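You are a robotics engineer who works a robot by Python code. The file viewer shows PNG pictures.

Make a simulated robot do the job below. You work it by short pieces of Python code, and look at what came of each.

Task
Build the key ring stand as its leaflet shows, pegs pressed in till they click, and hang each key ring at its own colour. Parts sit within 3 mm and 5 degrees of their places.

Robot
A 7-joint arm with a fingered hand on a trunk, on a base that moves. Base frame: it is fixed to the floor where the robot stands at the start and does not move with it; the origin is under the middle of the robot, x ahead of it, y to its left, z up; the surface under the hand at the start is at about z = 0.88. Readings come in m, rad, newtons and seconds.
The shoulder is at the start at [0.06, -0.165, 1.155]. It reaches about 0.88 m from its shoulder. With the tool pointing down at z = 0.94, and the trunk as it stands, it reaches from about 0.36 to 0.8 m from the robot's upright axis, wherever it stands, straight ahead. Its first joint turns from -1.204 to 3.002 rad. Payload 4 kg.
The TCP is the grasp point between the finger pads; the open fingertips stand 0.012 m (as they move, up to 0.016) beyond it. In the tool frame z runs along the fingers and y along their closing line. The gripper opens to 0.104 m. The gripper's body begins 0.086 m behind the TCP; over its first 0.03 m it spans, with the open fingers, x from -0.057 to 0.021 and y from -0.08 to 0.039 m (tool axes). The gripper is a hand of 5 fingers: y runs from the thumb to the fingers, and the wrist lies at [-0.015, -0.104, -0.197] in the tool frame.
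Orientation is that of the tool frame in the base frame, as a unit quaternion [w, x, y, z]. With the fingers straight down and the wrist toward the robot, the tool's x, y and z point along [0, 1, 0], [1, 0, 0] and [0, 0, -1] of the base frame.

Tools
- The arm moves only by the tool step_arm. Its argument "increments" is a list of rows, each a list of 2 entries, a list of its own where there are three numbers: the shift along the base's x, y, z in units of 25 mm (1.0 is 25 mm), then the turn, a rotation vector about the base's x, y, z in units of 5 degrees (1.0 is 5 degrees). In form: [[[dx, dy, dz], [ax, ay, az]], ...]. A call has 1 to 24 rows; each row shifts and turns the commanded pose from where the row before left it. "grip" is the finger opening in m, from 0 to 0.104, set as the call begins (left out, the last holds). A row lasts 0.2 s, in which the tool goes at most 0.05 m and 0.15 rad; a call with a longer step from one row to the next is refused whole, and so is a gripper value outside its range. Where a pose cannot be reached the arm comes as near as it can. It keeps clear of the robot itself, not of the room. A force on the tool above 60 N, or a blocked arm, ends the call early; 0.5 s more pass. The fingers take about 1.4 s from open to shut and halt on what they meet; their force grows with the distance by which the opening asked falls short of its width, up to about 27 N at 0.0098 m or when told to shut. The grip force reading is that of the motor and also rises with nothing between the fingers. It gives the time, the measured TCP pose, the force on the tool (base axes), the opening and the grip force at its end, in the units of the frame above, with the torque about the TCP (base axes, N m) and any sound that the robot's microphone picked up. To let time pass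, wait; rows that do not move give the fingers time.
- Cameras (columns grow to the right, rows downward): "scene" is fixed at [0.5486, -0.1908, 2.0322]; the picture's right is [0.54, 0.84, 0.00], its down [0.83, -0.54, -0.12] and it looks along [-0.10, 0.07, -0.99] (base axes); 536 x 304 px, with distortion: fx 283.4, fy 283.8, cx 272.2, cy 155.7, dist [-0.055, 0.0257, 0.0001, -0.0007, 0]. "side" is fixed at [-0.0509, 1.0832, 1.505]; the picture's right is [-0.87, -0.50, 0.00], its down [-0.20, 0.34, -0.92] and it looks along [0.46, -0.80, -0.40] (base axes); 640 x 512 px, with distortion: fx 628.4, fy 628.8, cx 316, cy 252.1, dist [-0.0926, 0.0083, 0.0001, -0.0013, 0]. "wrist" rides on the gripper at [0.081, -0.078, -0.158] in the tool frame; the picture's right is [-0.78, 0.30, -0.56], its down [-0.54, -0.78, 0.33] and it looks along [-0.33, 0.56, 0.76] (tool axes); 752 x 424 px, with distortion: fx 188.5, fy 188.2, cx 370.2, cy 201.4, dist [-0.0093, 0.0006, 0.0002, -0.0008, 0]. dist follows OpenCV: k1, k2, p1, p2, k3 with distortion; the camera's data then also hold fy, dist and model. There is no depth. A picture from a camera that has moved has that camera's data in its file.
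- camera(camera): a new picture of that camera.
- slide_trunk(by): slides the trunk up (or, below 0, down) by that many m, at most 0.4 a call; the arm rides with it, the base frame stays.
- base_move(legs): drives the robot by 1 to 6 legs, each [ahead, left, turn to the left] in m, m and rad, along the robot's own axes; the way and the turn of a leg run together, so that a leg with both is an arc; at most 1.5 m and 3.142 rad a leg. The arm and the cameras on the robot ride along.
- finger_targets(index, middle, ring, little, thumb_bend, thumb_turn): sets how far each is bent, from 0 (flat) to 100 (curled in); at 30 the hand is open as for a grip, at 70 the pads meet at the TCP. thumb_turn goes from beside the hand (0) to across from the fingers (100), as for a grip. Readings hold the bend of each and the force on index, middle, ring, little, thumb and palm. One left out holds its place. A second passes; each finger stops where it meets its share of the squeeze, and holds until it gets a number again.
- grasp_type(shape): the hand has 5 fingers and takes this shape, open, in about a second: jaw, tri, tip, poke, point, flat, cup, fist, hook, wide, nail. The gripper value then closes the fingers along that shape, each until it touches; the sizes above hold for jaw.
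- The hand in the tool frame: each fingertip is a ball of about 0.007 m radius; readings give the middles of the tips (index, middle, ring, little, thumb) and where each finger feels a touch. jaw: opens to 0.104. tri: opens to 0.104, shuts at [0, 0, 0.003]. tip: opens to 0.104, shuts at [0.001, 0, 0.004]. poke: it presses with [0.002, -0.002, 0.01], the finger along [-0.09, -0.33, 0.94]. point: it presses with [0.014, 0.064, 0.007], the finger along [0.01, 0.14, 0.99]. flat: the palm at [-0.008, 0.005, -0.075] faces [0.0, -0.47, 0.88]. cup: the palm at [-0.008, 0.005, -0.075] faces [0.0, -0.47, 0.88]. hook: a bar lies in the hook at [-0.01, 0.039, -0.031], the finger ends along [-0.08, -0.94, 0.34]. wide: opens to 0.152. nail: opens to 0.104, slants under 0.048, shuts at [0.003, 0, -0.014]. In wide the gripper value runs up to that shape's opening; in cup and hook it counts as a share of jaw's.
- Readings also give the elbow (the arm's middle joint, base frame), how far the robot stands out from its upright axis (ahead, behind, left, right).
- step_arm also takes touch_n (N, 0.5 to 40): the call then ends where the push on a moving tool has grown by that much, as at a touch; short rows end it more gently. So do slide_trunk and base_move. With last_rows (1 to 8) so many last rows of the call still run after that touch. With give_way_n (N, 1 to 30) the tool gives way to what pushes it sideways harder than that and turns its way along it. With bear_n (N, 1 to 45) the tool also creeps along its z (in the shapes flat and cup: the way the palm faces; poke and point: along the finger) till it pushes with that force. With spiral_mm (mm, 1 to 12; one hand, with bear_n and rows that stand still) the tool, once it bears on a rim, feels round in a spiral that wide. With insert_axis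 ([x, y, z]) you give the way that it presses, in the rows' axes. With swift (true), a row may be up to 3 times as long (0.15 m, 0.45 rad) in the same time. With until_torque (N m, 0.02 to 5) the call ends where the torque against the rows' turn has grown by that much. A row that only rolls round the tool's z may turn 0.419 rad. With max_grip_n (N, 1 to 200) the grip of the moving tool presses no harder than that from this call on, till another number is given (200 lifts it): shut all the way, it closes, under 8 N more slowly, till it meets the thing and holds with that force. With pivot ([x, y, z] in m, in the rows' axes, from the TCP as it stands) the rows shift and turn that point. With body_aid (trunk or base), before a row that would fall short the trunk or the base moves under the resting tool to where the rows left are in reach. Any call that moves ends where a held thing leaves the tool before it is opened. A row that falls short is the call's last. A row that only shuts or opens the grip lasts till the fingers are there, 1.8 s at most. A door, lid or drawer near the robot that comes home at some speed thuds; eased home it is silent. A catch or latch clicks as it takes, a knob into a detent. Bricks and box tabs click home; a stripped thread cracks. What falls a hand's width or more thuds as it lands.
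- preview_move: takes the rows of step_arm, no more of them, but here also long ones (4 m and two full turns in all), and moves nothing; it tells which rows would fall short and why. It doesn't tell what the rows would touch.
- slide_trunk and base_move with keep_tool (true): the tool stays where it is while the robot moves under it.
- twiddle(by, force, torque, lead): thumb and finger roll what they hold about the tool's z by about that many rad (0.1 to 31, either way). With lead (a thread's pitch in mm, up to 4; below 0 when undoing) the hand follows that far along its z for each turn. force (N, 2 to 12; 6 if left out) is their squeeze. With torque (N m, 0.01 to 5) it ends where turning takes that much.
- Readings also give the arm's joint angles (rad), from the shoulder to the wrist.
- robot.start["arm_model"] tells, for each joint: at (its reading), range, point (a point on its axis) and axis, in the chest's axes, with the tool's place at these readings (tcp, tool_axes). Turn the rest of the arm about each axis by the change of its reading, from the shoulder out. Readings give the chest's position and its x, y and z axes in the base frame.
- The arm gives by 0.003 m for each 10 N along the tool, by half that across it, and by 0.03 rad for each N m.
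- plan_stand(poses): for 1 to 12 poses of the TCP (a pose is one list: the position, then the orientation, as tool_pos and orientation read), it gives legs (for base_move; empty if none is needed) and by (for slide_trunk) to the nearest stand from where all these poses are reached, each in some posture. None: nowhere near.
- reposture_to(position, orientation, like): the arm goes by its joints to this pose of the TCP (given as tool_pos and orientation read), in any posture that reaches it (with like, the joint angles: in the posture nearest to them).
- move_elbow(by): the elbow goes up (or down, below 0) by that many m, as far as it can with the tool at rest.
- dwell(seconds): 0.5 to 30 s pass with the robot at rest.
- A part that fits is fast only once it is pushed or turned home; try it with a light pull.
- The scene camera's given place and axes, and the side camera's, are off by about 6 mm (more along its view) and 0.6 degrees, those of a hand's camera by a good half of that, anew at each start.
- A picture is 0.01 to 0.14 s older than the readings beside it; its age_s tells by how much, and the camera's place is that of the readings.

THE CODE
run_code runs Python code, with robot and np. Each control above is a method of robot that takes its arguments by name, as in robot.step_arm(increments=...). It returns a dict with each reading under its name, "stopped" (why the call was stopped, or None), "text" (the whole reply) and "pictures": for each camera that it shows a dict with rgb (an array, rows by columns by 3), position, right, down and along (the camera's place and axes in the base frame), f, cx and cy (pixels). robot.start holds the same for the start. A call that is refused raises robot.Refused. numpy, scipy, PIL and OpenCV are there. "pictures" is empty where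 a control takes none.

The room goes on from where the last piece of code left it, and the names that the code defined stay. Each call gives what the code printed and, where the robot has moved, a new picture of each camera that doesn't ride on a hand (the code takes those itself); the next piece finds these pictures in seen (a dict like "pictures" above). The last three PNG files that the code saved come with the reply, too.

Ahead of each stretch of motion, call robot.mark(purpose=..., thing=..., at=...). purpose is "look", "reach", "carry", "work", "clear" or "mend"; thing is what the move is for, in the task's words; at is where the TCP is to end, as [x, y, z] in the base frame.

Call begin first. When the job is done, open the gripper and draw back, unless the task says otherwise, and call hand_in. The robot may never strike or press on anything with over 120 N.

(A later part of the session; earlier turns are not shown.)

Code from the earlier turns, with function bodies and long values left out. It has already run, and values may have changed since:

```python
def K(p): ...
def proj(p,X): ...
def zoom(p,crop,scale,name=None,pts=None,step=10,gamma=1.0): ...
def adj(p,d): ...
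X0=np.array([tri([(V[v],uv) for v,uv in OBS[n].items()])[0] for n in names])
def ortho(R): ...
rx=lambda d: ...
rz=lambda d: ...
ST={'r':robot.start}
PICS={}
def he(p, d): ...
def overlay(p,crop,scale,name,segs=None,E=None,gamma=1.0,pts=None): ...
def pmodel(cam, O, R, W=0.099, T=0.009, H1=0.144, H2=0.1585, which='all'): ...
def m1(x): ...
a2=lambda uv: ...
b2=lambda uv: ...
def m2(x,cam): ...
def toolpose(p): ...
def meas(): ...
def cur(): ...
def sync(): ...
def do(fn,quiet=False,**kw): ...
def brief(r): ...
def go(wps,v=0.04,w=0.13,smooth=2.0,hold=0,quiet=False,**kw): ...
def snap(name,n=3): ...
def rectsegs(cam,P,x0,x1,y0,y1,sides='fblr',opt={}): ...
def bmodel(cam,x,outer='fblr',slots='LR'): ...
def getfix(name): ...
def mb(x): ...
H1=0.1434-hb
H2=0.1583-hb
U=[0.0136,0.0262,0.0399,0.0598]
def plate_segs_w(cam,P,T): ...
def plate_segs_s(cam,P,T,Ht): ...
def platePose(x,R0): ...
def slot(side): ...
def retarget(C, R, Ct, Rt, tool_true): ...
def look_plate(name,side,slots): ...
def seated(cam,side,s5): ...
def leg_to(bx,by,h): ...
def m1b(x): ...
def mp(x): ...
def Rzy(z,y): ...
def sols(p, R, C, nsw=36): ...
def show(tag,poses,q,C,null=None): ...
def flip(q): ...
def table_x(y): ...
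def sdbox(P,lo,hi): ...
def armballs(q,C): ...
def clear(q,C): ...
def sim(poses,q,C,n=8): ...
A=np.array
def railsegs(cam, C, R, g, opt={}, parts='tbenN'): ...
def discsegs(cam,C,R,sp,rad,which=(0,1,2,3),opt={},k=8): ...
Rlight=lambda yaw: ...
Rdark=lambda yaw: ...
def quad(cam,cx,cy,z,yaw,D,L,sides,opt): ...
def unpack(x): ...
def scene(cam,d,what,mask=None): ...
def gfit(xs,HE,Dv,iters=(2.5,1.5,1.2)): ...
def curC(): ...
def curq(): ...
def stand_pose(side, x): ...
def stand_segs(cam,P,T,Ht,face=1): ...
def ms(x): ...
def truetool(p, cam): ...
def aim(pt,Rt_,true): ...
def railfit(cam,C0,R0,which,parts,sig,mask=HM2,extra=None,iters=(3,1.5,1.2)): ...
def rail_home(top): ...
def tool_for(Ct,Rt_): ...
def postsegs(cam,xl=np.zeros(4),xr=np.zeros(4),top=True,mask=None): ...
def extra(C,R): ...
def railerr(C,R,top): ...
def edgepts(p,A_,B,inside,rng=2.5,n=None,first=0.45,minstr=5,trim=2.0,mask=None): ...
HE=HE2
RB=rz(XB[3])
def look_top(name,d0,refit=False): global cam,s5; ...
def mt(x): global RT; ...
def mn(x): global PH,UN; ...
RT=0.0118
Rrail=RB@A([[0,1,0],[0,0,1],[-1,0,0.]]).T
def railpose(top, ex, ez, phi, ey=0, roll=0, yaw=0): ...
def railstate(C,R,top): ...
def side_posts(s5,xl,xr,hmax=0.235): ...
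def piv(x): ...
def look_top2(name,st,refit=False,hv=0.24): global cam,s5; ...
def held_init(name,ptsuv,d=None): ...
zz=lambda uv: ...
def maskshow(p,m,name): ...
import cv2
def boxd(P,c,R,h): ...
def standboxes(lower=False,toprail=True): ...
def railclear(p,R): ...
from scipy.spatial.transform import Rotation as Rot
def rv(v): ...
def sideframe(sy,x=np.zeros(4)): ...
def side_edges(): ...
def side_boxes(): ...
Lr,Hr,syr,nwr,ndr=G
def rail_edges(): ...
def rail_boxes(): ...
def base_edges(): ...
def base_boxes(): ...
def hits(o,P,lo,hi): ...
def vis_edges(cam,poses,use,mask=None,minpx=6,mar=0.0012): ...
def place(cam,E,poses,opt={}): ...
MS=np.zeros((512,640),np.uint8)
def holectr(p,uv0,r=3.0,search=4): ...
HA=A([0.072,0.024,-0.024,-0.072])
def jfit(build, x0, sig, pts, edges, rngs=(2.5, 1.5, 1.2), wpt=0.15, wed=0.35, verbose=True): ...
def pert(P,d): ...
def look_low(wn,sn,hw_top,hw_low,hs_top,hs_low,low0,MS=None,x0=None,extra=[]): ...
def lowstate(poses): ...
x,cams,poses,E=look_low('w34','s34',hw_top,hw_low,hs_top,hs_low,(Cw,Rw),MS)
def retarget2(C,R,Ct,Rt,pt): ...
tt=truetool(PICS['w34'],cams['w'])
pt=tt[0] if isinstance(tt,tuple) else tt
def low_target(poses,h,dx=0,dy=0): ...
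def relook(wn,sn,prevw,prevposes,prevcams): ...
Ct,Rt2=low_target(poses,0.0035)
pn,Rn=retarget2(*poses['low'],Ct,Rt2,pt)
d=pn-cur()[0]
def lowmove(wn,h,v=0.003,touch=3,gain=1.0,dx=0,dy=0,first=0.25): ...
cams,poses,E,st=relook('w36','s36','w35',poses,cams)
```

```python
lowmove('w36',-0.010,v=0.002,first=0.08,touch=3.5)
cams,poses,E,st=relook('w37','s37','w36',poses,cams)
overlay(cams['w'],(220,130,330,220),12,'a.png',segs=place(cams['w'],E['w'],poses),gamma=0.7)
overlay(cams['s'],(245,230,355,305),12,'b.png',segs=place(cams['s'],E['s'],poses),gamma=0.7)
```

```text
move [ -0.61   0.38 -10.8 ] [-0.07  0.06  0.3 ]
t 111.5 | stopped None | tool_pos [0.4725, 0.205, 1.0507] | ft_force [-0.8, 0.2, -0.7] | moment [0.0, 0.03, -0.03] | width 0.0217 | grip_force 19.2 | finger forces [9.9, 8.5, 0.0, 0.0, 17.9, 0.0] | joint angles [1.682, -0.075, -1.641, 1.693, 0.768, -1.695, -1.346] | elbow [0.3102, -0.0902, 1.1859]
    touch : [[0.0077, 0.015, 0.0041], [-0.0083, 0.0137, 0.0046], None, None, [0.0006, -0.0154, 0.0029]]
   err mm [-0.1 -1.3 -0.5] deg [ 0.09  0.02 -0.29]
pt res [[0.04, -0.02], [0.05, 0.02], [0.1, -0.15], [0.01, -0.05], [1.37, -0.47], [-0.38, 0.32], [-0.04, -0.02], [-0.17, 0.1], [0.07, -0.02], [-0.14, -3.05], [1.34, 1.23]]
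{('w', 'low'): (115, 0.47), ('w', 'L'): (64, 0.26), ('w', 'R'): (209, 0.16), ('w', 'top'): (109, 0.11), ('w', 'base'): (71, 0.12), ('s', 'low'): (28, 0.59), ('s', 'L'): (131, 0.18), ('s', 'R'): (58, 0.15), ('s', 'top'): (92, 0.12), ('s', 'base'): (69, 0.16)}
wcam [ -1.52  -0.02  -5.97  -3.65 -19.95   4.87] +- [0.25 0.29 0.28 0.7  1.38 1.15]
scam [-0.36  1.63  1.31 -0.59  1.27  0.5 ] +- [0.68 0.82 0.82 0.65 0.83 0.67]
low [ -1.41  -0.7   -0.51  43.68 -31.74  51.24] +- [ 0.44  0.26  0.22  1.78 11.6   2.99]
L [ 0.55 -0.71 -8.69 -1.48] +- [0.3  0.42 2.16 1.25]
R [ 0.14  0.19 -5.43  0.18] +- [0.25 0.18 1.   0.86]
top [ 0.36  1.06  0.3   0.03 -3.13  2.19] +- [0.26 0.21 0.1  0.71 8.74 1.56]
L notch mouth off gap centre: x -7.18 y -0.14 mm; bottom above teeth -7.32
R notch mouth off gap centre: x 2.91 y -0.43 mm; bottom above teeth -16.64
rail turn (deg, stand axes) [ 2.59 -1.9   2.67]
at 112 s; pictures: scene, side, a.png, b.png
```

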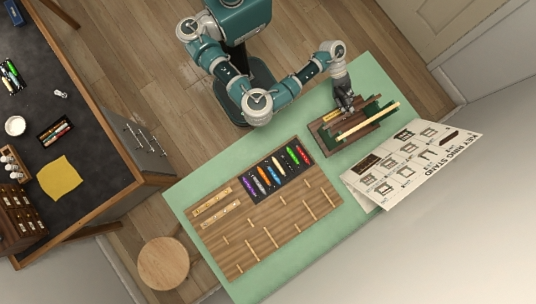

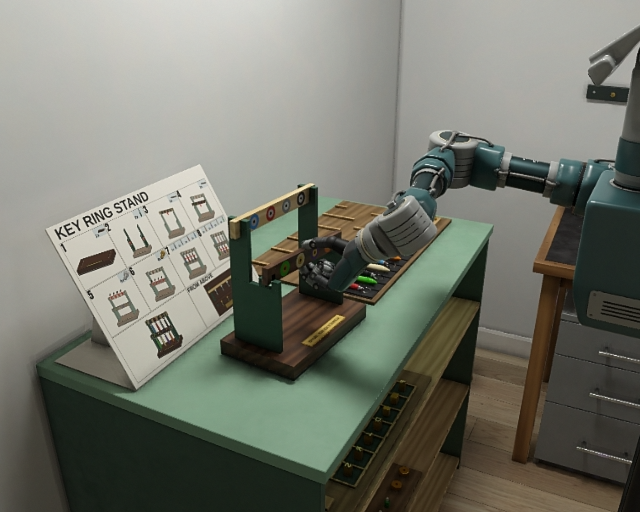

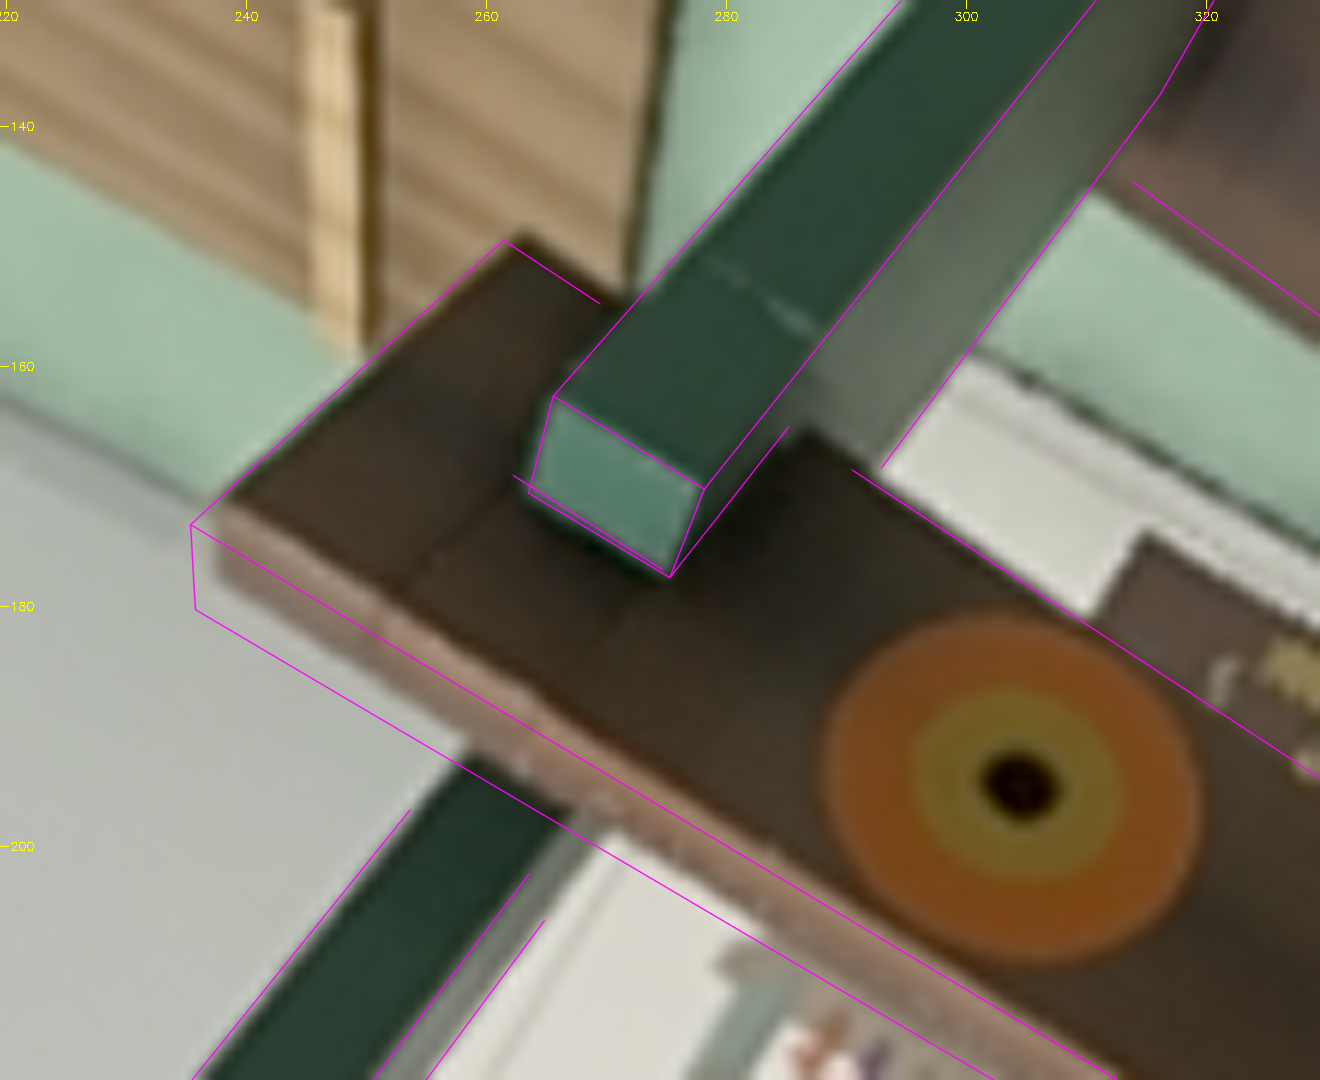

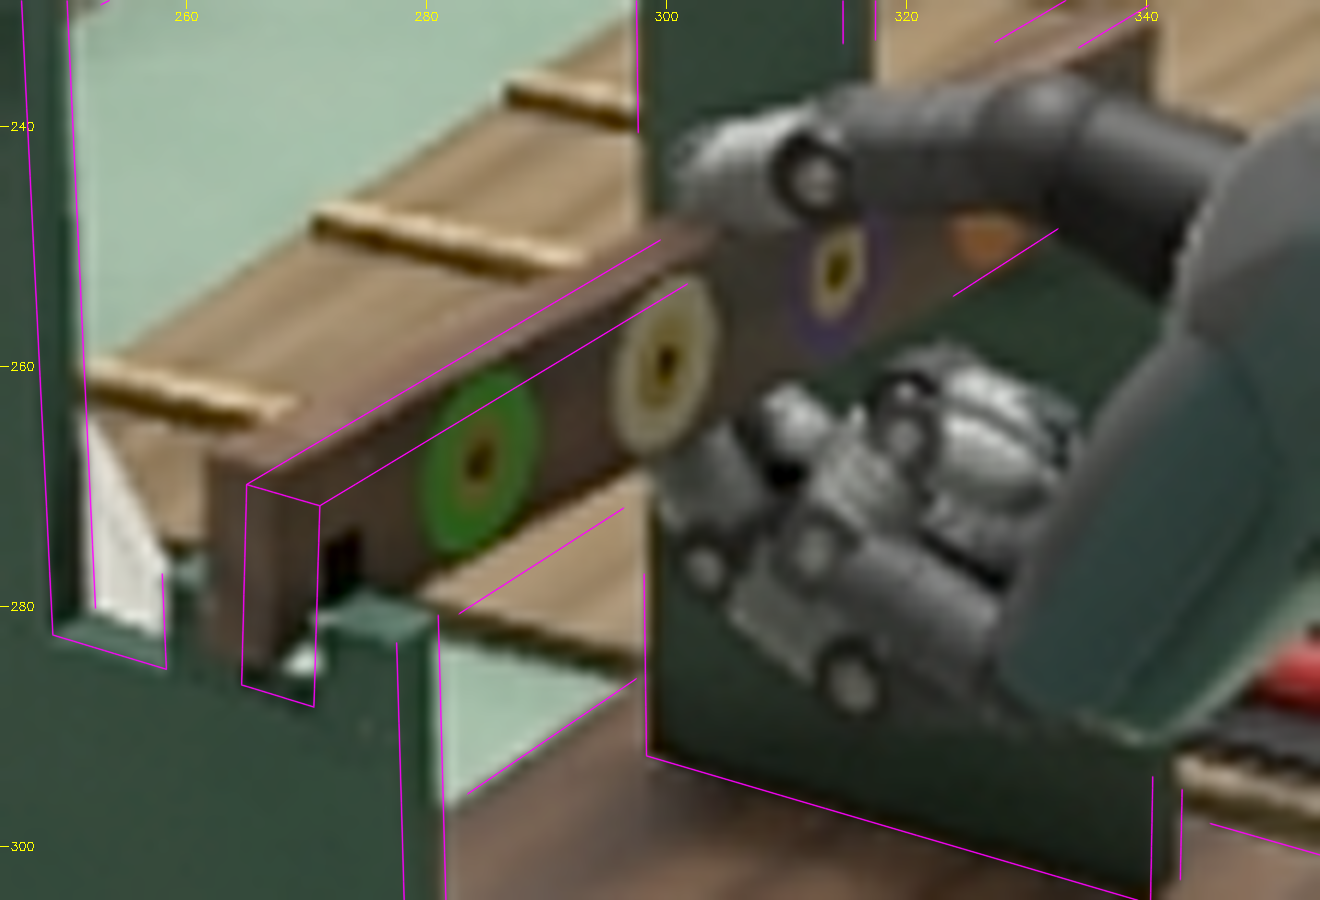

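```python
def relook2(wn,sn,low0,wl,sl,topi=(0,1,2,3)):
    cam=he(PICS[wn],HE); s=PICS[sn]; cw=adj(cam,X0[:6]); cs=adj(s,X0[6:12])
    P=lambda c,pose,i: proj(c,pose[0]+pose[1]@A([HA[i],0,0])); tp=(rail_home(True),Rrail)
    a={i:holectr(cam,P(cw,tp,i),4,2) for i in topi}
    b={i:holectr(cam,uv,4.5,2) for i,uv in wl.items()}
    c={i:holectr(s,P(cs,tp,i),2.3,1) for i in range(3)}
    d={i:holectr(s,uv,2.3,1) for i,uv in sl.items()}
    sh=proj(s,toolpose(PICS[wn])[0])-proj(s,toolpose(PICS['w34'])[0])
    ms=cv2.warpAffine(MS,np.float32([[1,0,sh[0]],[0,1,sh[1]]]),(640,512))
    x,cams,poses,E=look_low(wn,sn,a,b,c,d,low0,ms); relook.x=x
    return cams,poses,E,lowstate(poses)
X0=np.r_[A([-2.3,0.6,-2.6,-1.3,0.5,-1])/1000,A([-0.4,1.5,0.5,-0.45,0.25,-0.3])/1000]
low0=(rail_home(False)+A([0,0,0.02]),RB@rx(3)@RB.T@Rrail)
cams,poses,E,st=relook2('w37','s37',low0,{3:(304.5,195),2:(348.5,224.5)},{0:(284.3,267.8),1:(300,259.5),2:(314.2,252)})
overlay(cams['w'],(220,130,460,310),6,'a.png',segs=place(cams['w'],E['w'],poses),gamma=0.7)
overlay(cams['s'],(245,230,355,305),12,'b.png',segs=place(cams['s'],E['s'],poses),gamma=0.7)
zoom(cams['s'],(250,260,295,295),30,'c.png',gamma=0.5,step=5)
print(ST['r']['fingertips'])
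```

```text
pt res [[0.07, -0.05], [0.01, -0.03], [0.02, -0.2], [-0.03, -0.07], [-0.05, -0.07], [0.05, 0.04], [-0.05, -0.04], [-0.17, 0.09], [0.09, -0.02], [-0.01, -0.12], [-0.24, -0.04], [-0.03, 0.11]]
{('w', 'low'): (147, 0.08), ('w', 'L'): (62, 0.12), ('w', 'R'): (211, 0.1), ('w', 'top'): (106, 0.08), ('w', 'base'): (85, 0.09), ('s', 'low'): (48, 0.16), ('s', 'L'): (138, 0.19), ('s', 'R'): (62, 0.15), ('s', 'top'): (92, 0.12), ('s', 'base'): (68, 0.11)}
wcam [-2.64  0.79 -1.5  -1.84  1.95  0.33] +- [0.23 0.26 0.23 0.63 1.17 0.96]
scam [-0.2   1.32  0.56 -0.48  0.52 -0.19] +- [0.63 0.72 0.64 0.57 0.69 0.61]
low [-0.7  -0.18 -1.   11.95 -9.08  7.19] +- [0.21 0.17 0.11 1.05 7.75 1.78]
L [ 0.01 -0.17 -6.17 -1.72] +- [0.27 0.32 1.75 1.24]
R [-0.45 -0.08 -5.31  0.21] +- [0.23 0.17 0.94 0.84]
top [-0.12  0.82  0.09  0.65 -5.46  1.19] +- [0.24 0.2  0.09 0.72 9.   1.4 ]
L notch mouth off gap centre: x -1.12 y -0.00 mm; bottom above teeth -4.20
R notch mouth off gap centre: x 0.65 y 0.17 mm; bottom above teeth -17.65
rail turn (deg, stand axes) [ 3.68 -0.51  0.43]
[[0.0082, 0.0196, 0.0042], [-0.0105, 0.0183, 0.0041], [-0.0255, -0.0048, -0.0673], [-0.0375, -0.0048, -0.0711], [0.0019, -0.0204, 0.0033]]
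at 112 s; pictures: a.png, b.png, c.png
```

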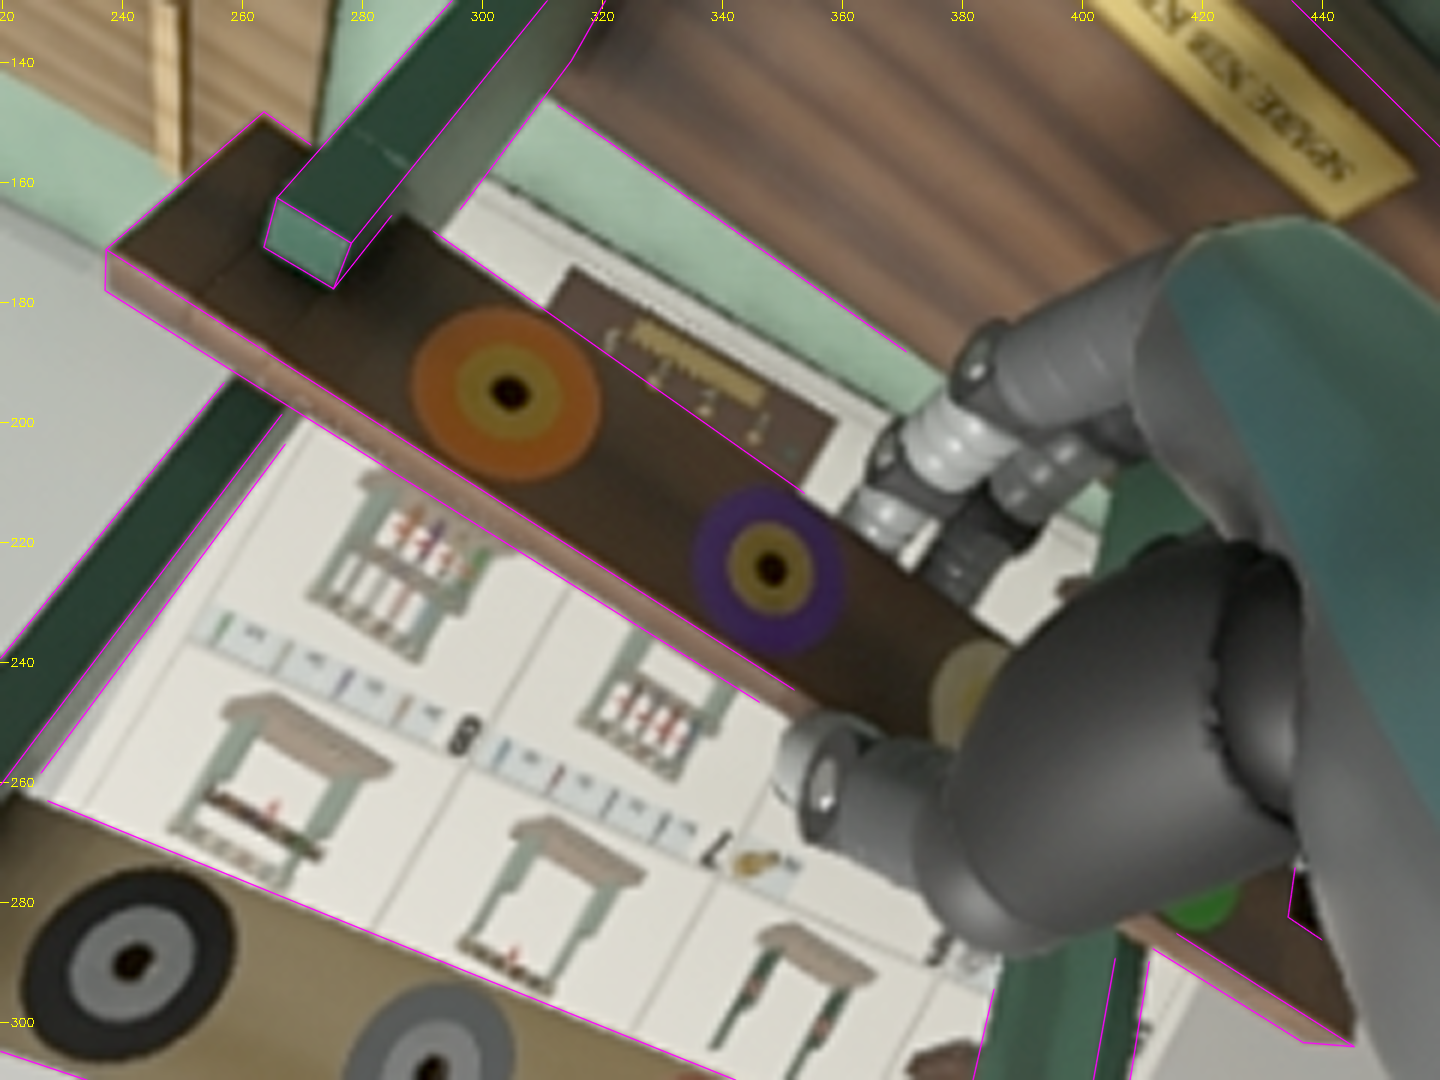

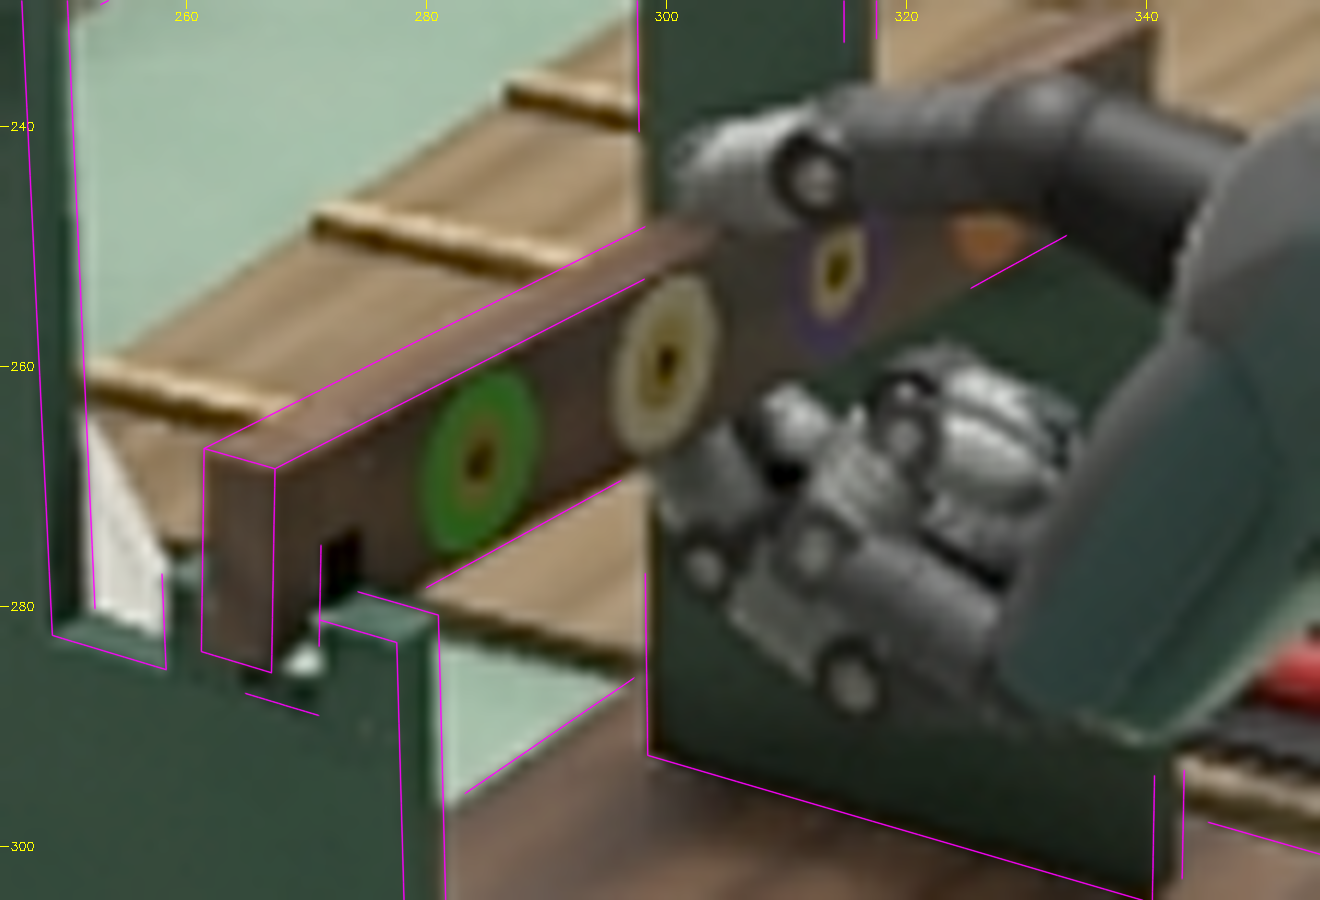

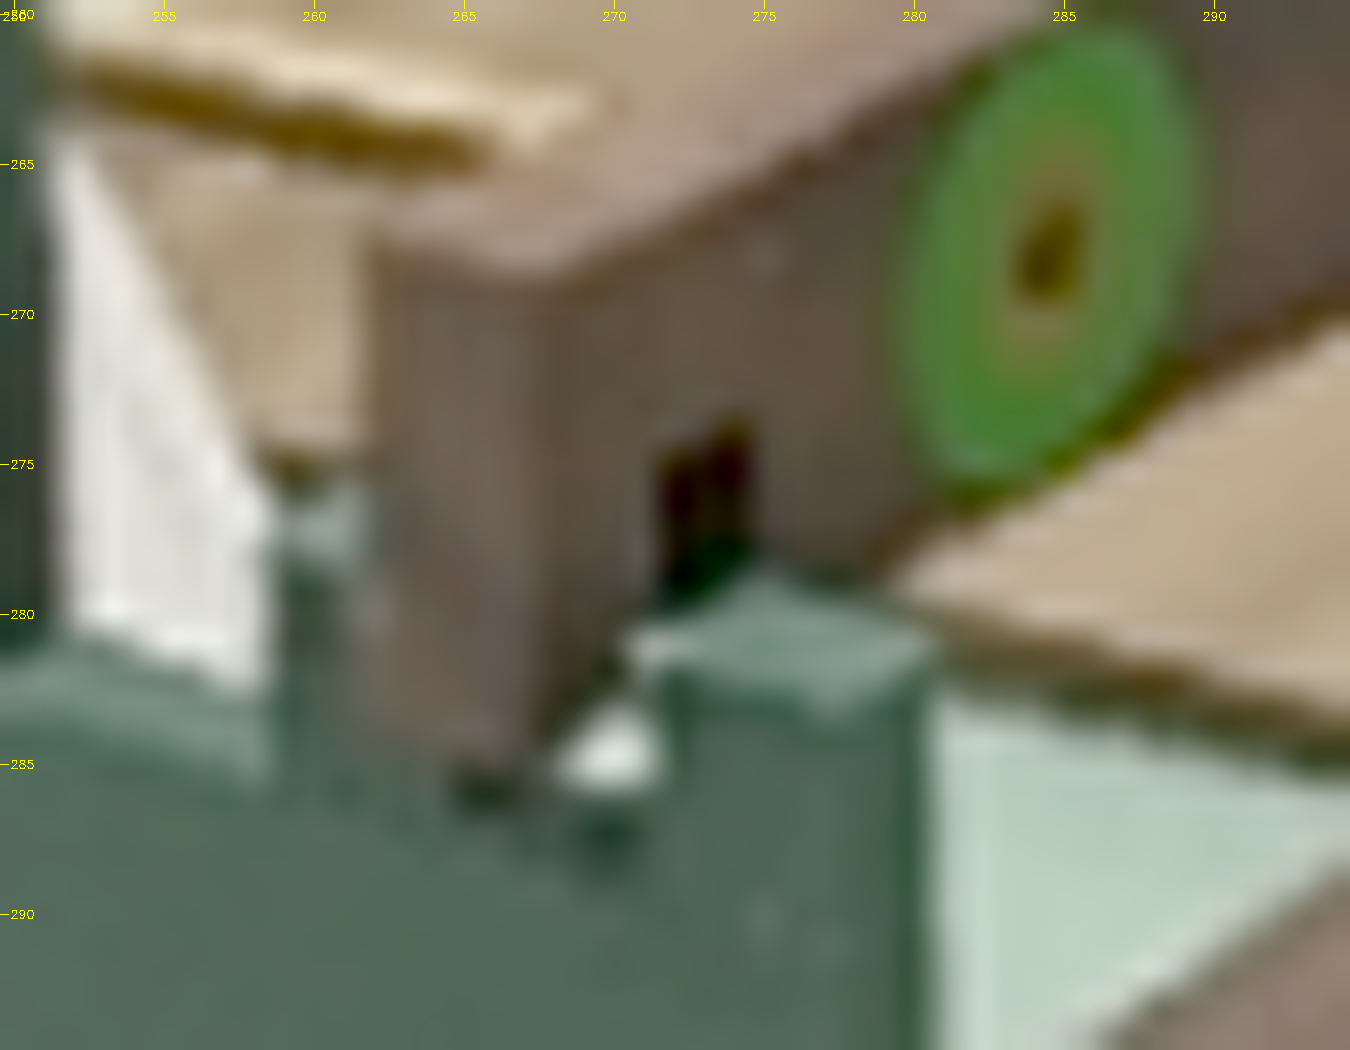

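```python
def about(piv,dR,d=np.zeros(3),pt=None):
    p0,R0=cur(); return p0+(piv+dR@(pt-piv)-pt)+d, ortho(dR@R0)
pt=truetool(PICS['w37'],cams['w'])[0]
piv=poses['R'][0]+poses['R'][1]@A([(U[0]+U[1])/2,0,H1])
w1=about(piv,RB@rz(-0.4)@RB.T,RB@A([-0.0002,0,0]),pt)
w2=about(piv,RB@rz(-0.4)@rx(-2.6)@RB.T,RB@A([-0.0002,0,0]),pt)
print(w1[0]-cur()[0],w2[0]-cur()[0])
go([w1,w2],v=0.0015,w=0.008,hold=1,touch_n=3.5,smooth=1.0)
def relook3(wn,sn,guess):
    snap(wn); PICS[sn]=getfix('s')
    cw=adj(he(PICS[wn],HE),X0[:6]); cs=adj(PICS[sn],X0[6:12])
    zoom(cw,(220,130,460,310),5,'a.png',gamma=0.7); zoom(cs,(245,230,355,305),12,'b.png',gamma=0.7)
    def disc(c,uv,col,r):
        im=c['rgb'].astype(float); u0,v0=np.round(uv).astype(int); w_=im[v0-r:v0+r+1,u0-r:u0+r+1]
        ch=w_/w_.sum(2,keepdims=True); m=col(ch,w_); ys,xs=np.nonzero(m)
        return A([xs.mean()+u0-r,ys.mean()+v0-r])
    P=lambda c,i: proj(c,guess[0]+guess[1]@A([HA[i],0,0]))
    wl={3:disc(cw,P(cw,3),lambda ch,w_:(ch[...,0]>0.55),28),2:disc(cw,P(cw,2),lambda ch,w_:(ch[...,2]>0.42),22)}
    sl={0:disc(cs,P(cs,0),lambda ch,w_:(ch[...,1]>0.5),14),1:disc(cs,P(cs,1),lambda ch,w_:(w_[...,1]>105)&(ch[...,2]<0.3)&(ch[...,1]>0.335),9)}
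    print(wl,sl)
    return relook2(wn,sn,guess,wl,sl)
cams,poses,E,st=relook3('w38','s38',(poses['low'][0]-A([0,0,0.004]),Rrail))
overlay(cams['w'],(220,130,460,310),5,'a.png',segs=place(cams['w'],E['w'],poses),gamma=0.7)
overlay(cams['s'],(245,230,355,305),12,'b.png',segs=place(cams['s'],E['s'],poses),gamma=0.7)
print(ST['r']['fingertips'])
```

```text
[0.0005 0.     0.    ] [ 0.0006  0.0006 -0.0047]
t 113.7 | stopped None | tool_pos [0.4731, 0.2056, 1.048] | ft_force [0.0, -0.2, -1.0] | moment [0.02, 0.0, 0.0] | width 0.0227 | grip_force 21.3 | finger forces [10.3, 10.0, 0.0, 0.0, 19.8, 0.0] | joint angles [1.684, -0.091, -1.655, 1.669, 0.782, -1.705, -1.375] | elbow [0.3116, -0.0835, 1.1849]
    touch : [[0.0086, 0.0143, 0.0041], [-0.0088, 0.0143, 0.0043], None, None, [0.0004, -0.016, 0.0017]]
   err mm [ 0.3 -0.7  1.2] deg [0.22 0.45 0.16]
code84:16: RuntimeWarning: Mean of empty slice.
  return A([xs.mean()+u0-r,ys.mean()+v0-r])
numpy/_core/_methods.py:144: RuntimeWarning: invalid value encountered in scalar divide
  ret = ret.dtype.type(ret / rcount)
{3: array([301.8502, 200.3713]), 2: array([347.6502, 226.8548])} {0: array([282.8148, 274.7963]), 1: array([nan, nan])}
Traceback (most recent call last):
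  File "code84", line 22, in <module>
    cams,poses,E,st=relook3('w38','s38',(poses['low'][0]-A([0,0,0.004]),Rrail))
                    ~~~~~~~^^^^^^^^^^^^^^^^^^^^^^^^^^^^^^^^^^^^^^^^^^^^^^^^^^^^
  File "code84", line 21, in relook3
    return relook2(wn,sn,guess,wl,sl)
  File "code83", line 7, in relook2
    d={i:holectr(s,uv,2.3,1) for i,uv in sl.items()}
         ~~~~~~~^^^^^^^^^^^^
  File "code77", line 8, in holectr
    u0,v0=int(round(u)),int(round(v)); win=gs[v0-search:v0+search+1,u0-search:u0+search+1]
              ~~~~~^^^
ValueError: cannot convert float NaN to integer
at 114 s; pictures: scene, side, a.png, b.png
```

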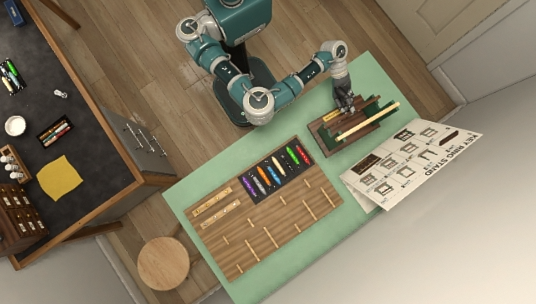

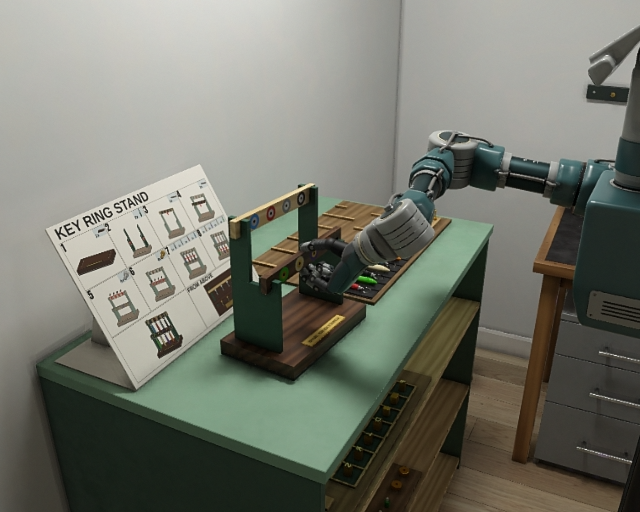

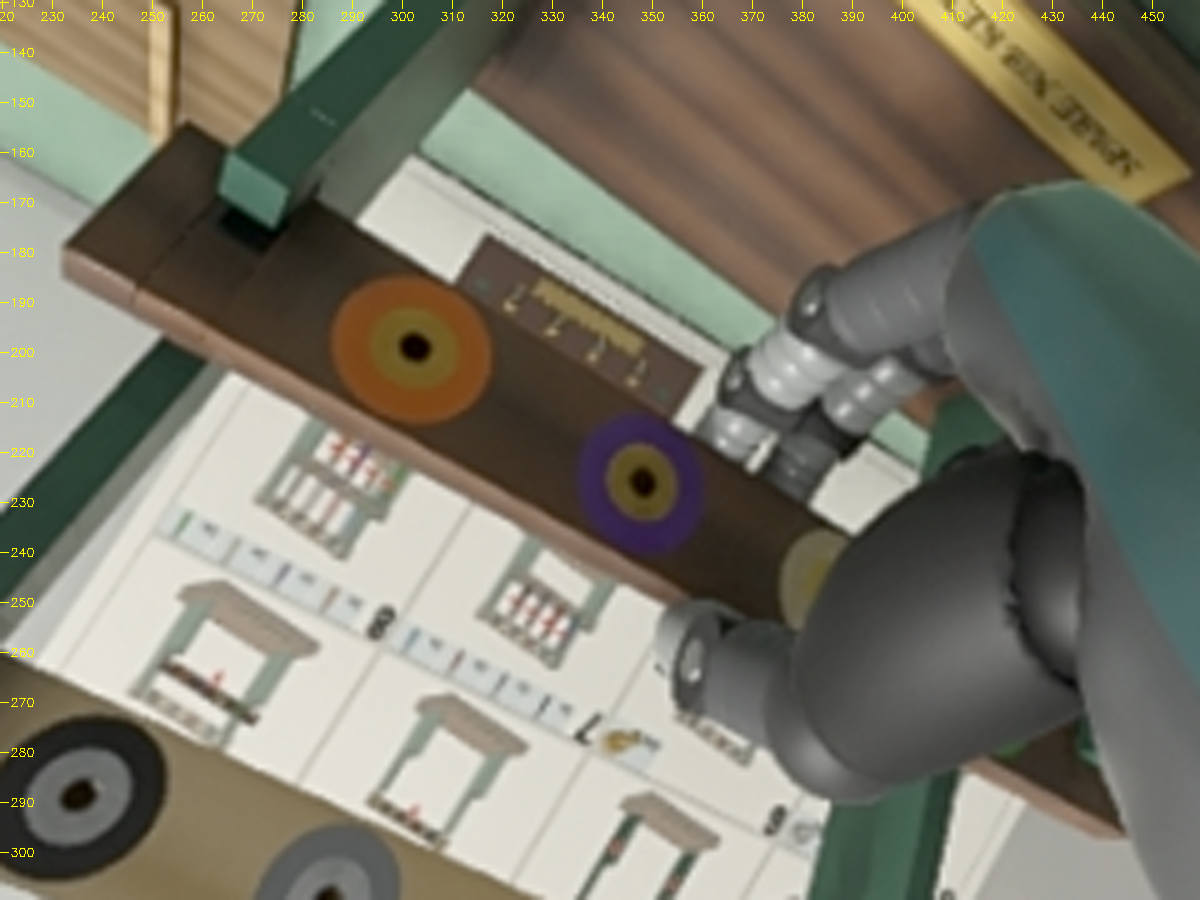

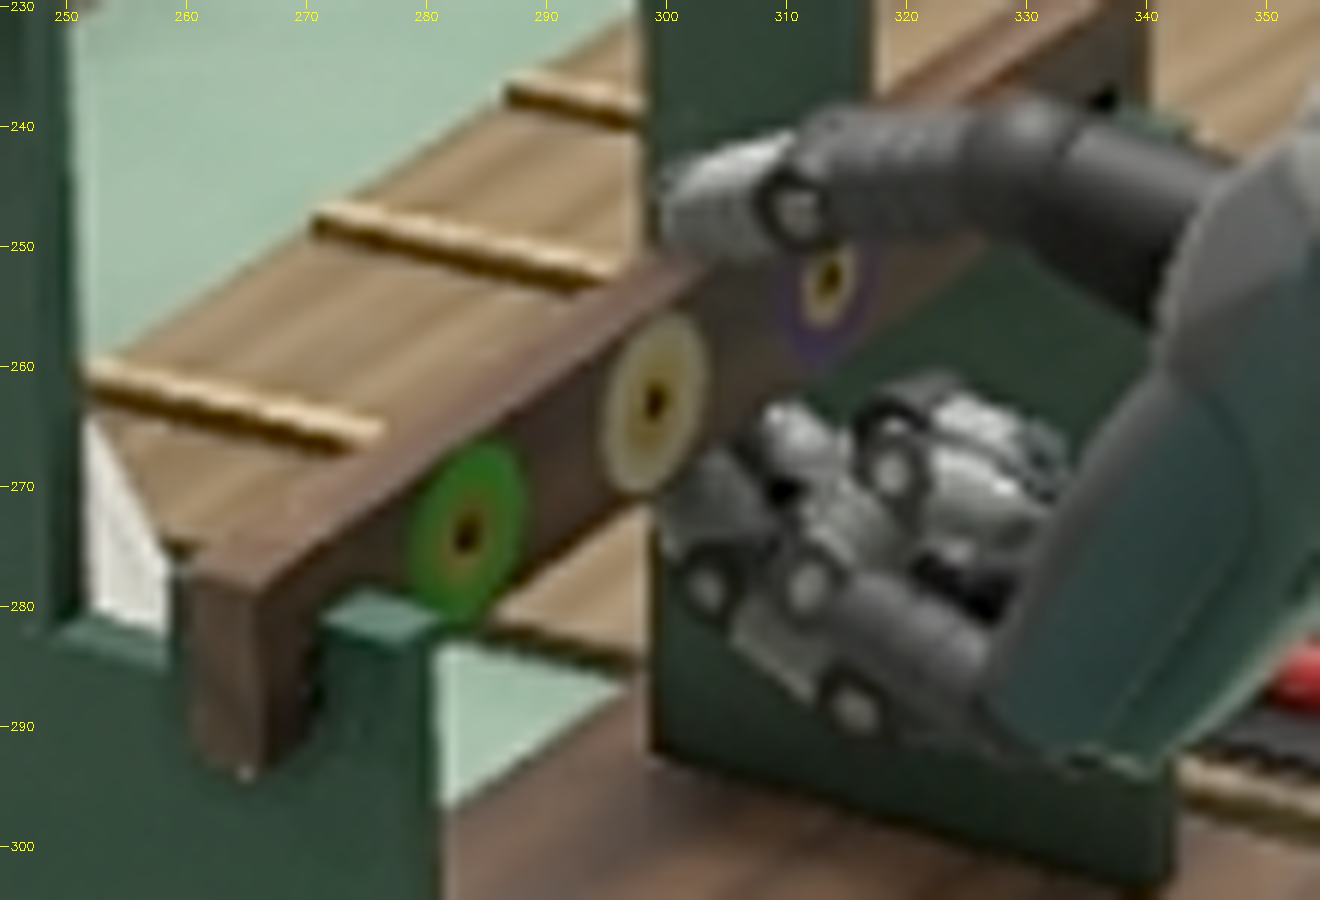

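```python
g=(rail_home(False)+A([0,0,0.015]),RB@rx(-2)@RB.T@Rrail)
cams,poses,E,st=relook2('w38','s38',g,{3:(302.5,199),2:(348.3,226)},{0:(283.2,274),1:(299,263),2:(313.5,252.5)},topi=(0,1,2,3))
overlay(cams['w'],(220,130,330,220),12,'a.png',segs=place(cams['w'],E['w'],poses),gamma=0.7)
print(ST['r']['fingertips'])
```

```text
pt res [[0.03, -0.11], [-0.01, 0.06], [0.18, -0.16], [-0.02, -0.14], [-0.1, -0.04], [0.04, 0.02], [-0.03, 0.02], [-0.17, -0.07], [0.02, 0.0], [-0.04, -0.03], [-0.19, 0.07], [0.13, 3.22]]
{('w', 'low'): (148, 0.1), ('w', 'L'): (76, 0.09), ('w', 'R'): (209, 0.12), ('w', 'top'): (107, 0.09), ('w', 'base'): (83, 0.11), ('s', 'low'): (59, 0.1), ('s', 'L'): (135, 0.2), ('s', 'R'): (59, 0.14), ('s', 'top'): (93, 0.14), ('s', 'base'): (67, 0.09)}
wcam [-2.55  0.59 -2.2  -2.9   1.05 -0.63] +- [0.23 0.27 0.24 0.62 1.2  1.  ]
scam [-0.51  1.84  0.65 -0.6   0.38 -0.27] +- [0.67 0.77 0.66 0.58 0.69 0.64]
low [ 0.04  1.27  0.65 -7.93 -9.4   1.64] +- [0.22 0.17 0.12 1.03 7.55 1.6 ]
L [ 0.05 -0.42 -4.15 -1.47] +- [0.26 0.35 1.81 1.17]
R [-0.39 -0.   -2.62  0.42] +- [0.23 0.18 0.93 0.87]
top [-0.02  0.18  0.12  0.62 -3.78  1.21] +- [0.24 0.2  0.09 0.72 8.67 1.38]
L notch mouth off gap centre: x 0.22 y 0.56 mm; bottom above teeth -18.81
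R notch mouth off gap centre: x 0.64 y 0.15 mm; bottom above teeth -9.78
rail turn (deg, stand axes) [-2.45 -0.54  0.08]
[[0.0095, 0.0182, 0.0038], [-0.0093, 0.0188, 0.0043], [-0.0255, -0.0048, -0.0673], [-0.0375, -0.0048, -0.0711], [0.0002, -0.0199, 0.0016]]
at 114 s; pictures: a.png
```

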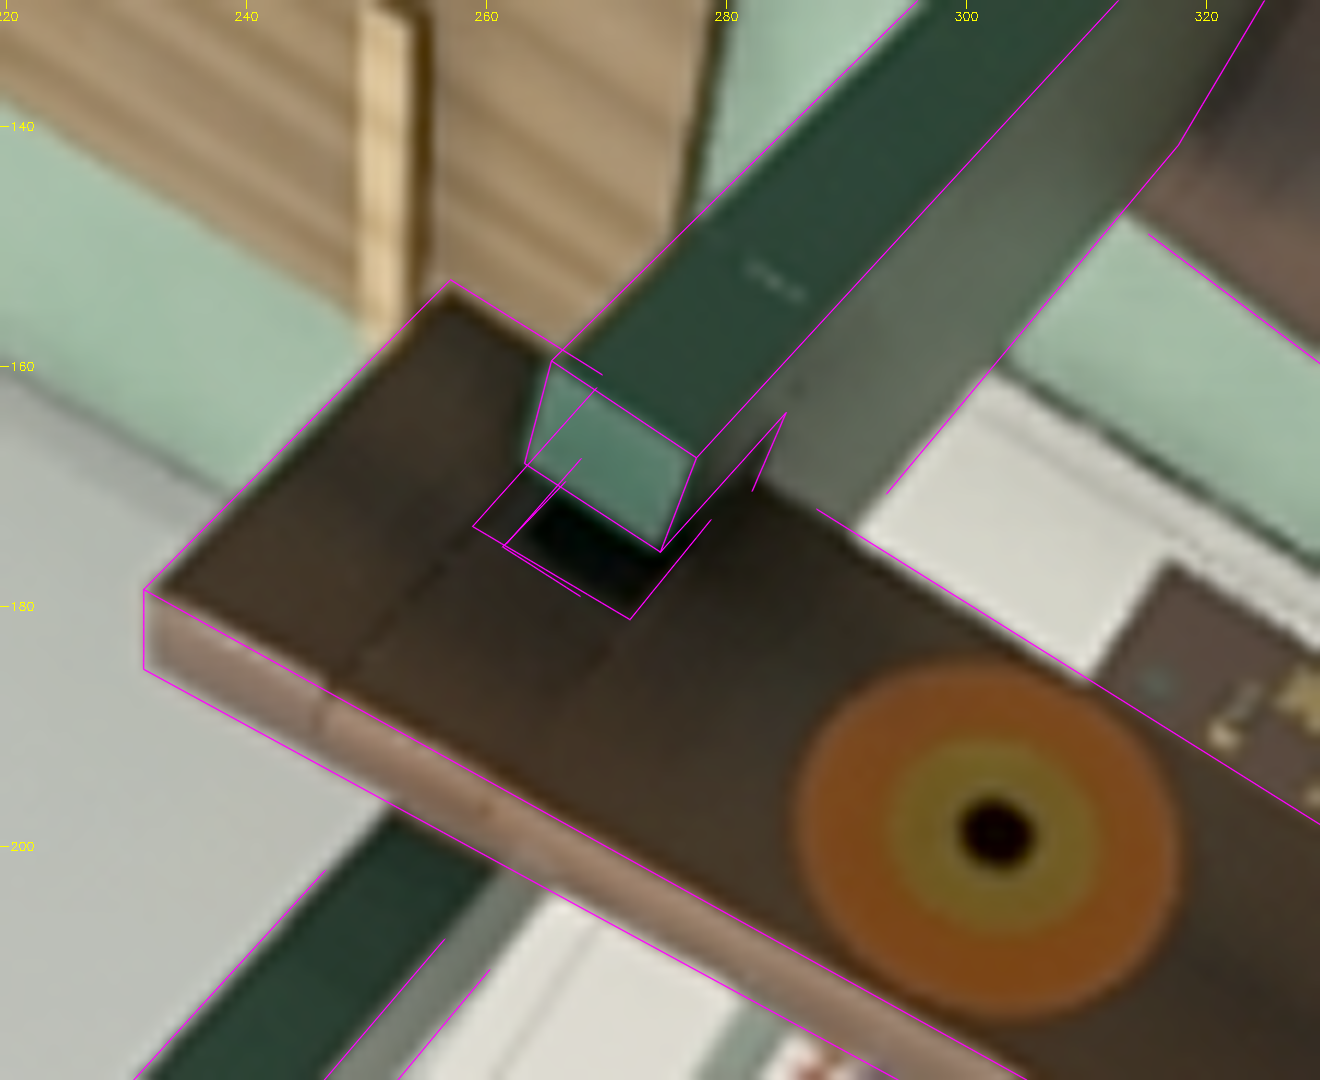

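```python
robot.mark(purpose='work',thing='dark lower rail',at=[0.472,0.205,1.033])
lowmove('w38',-0.0315,v=0.002,first=0.35,touch=4,dx=0.0001)
snap('w39'); PICS['s39']=getfix('s')
zoom(PICS['w39'],(220,130,460,310),5,'a.png',gamma=0.7); zoom(PICS['s39'],(245,230,355,305),12,'b.png',gamma=0.7)
print(ST['r']['fingertips'])
```

```text
move [ -0.26  -0.8  -17.2 ] [ 2.47  0.44 -0.12]
t 117.2 | stopped stopped in row 14: the force on the tool changed by as much as was asked; the commanded pose now lies on the row's line, as far along as the tool got | tool_pos [0.4725, 0.2057, 1.0309] | ft_force [-1.0, 0.5, 0.1] | moment [0.0, 0.03, -0.02] | width 0.0219 | grip_force 20.4 | finger forces [9.7, 9.4, 0.0, 0.2, 19.3, 0.0] | joint angles [1.602, -0.077, -1.625, 1.679, 0.7, -1.716, -1.375] | elbow [0.3161, -0.087, 1.1588]
    touch : [[0.0085, 0.0136, 0.0037], [-0.0079, 0.0133, 0.0036], None, None, [0.0013, -0.0168, 0.0024]]
    stopped in row 14 : the force on the tool changed by as much as was asked; the commanded pose now lies on the row's line, as far along as the tool got
   err mm [ 0.4 -1.3  1.9] deg [-0.15  0.05  0.05]
[[0.0095, 0.0182, 0.0038], [-0.0075, 0.0185, 0.0043], [-0.0255, -0.0048, -0.0673], [-0.0375, -0.0048, -0.0711], [0.0008, -0.0214, 0.0024]]
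at 117 s; pictures: scene, side, a.png, b.png
```

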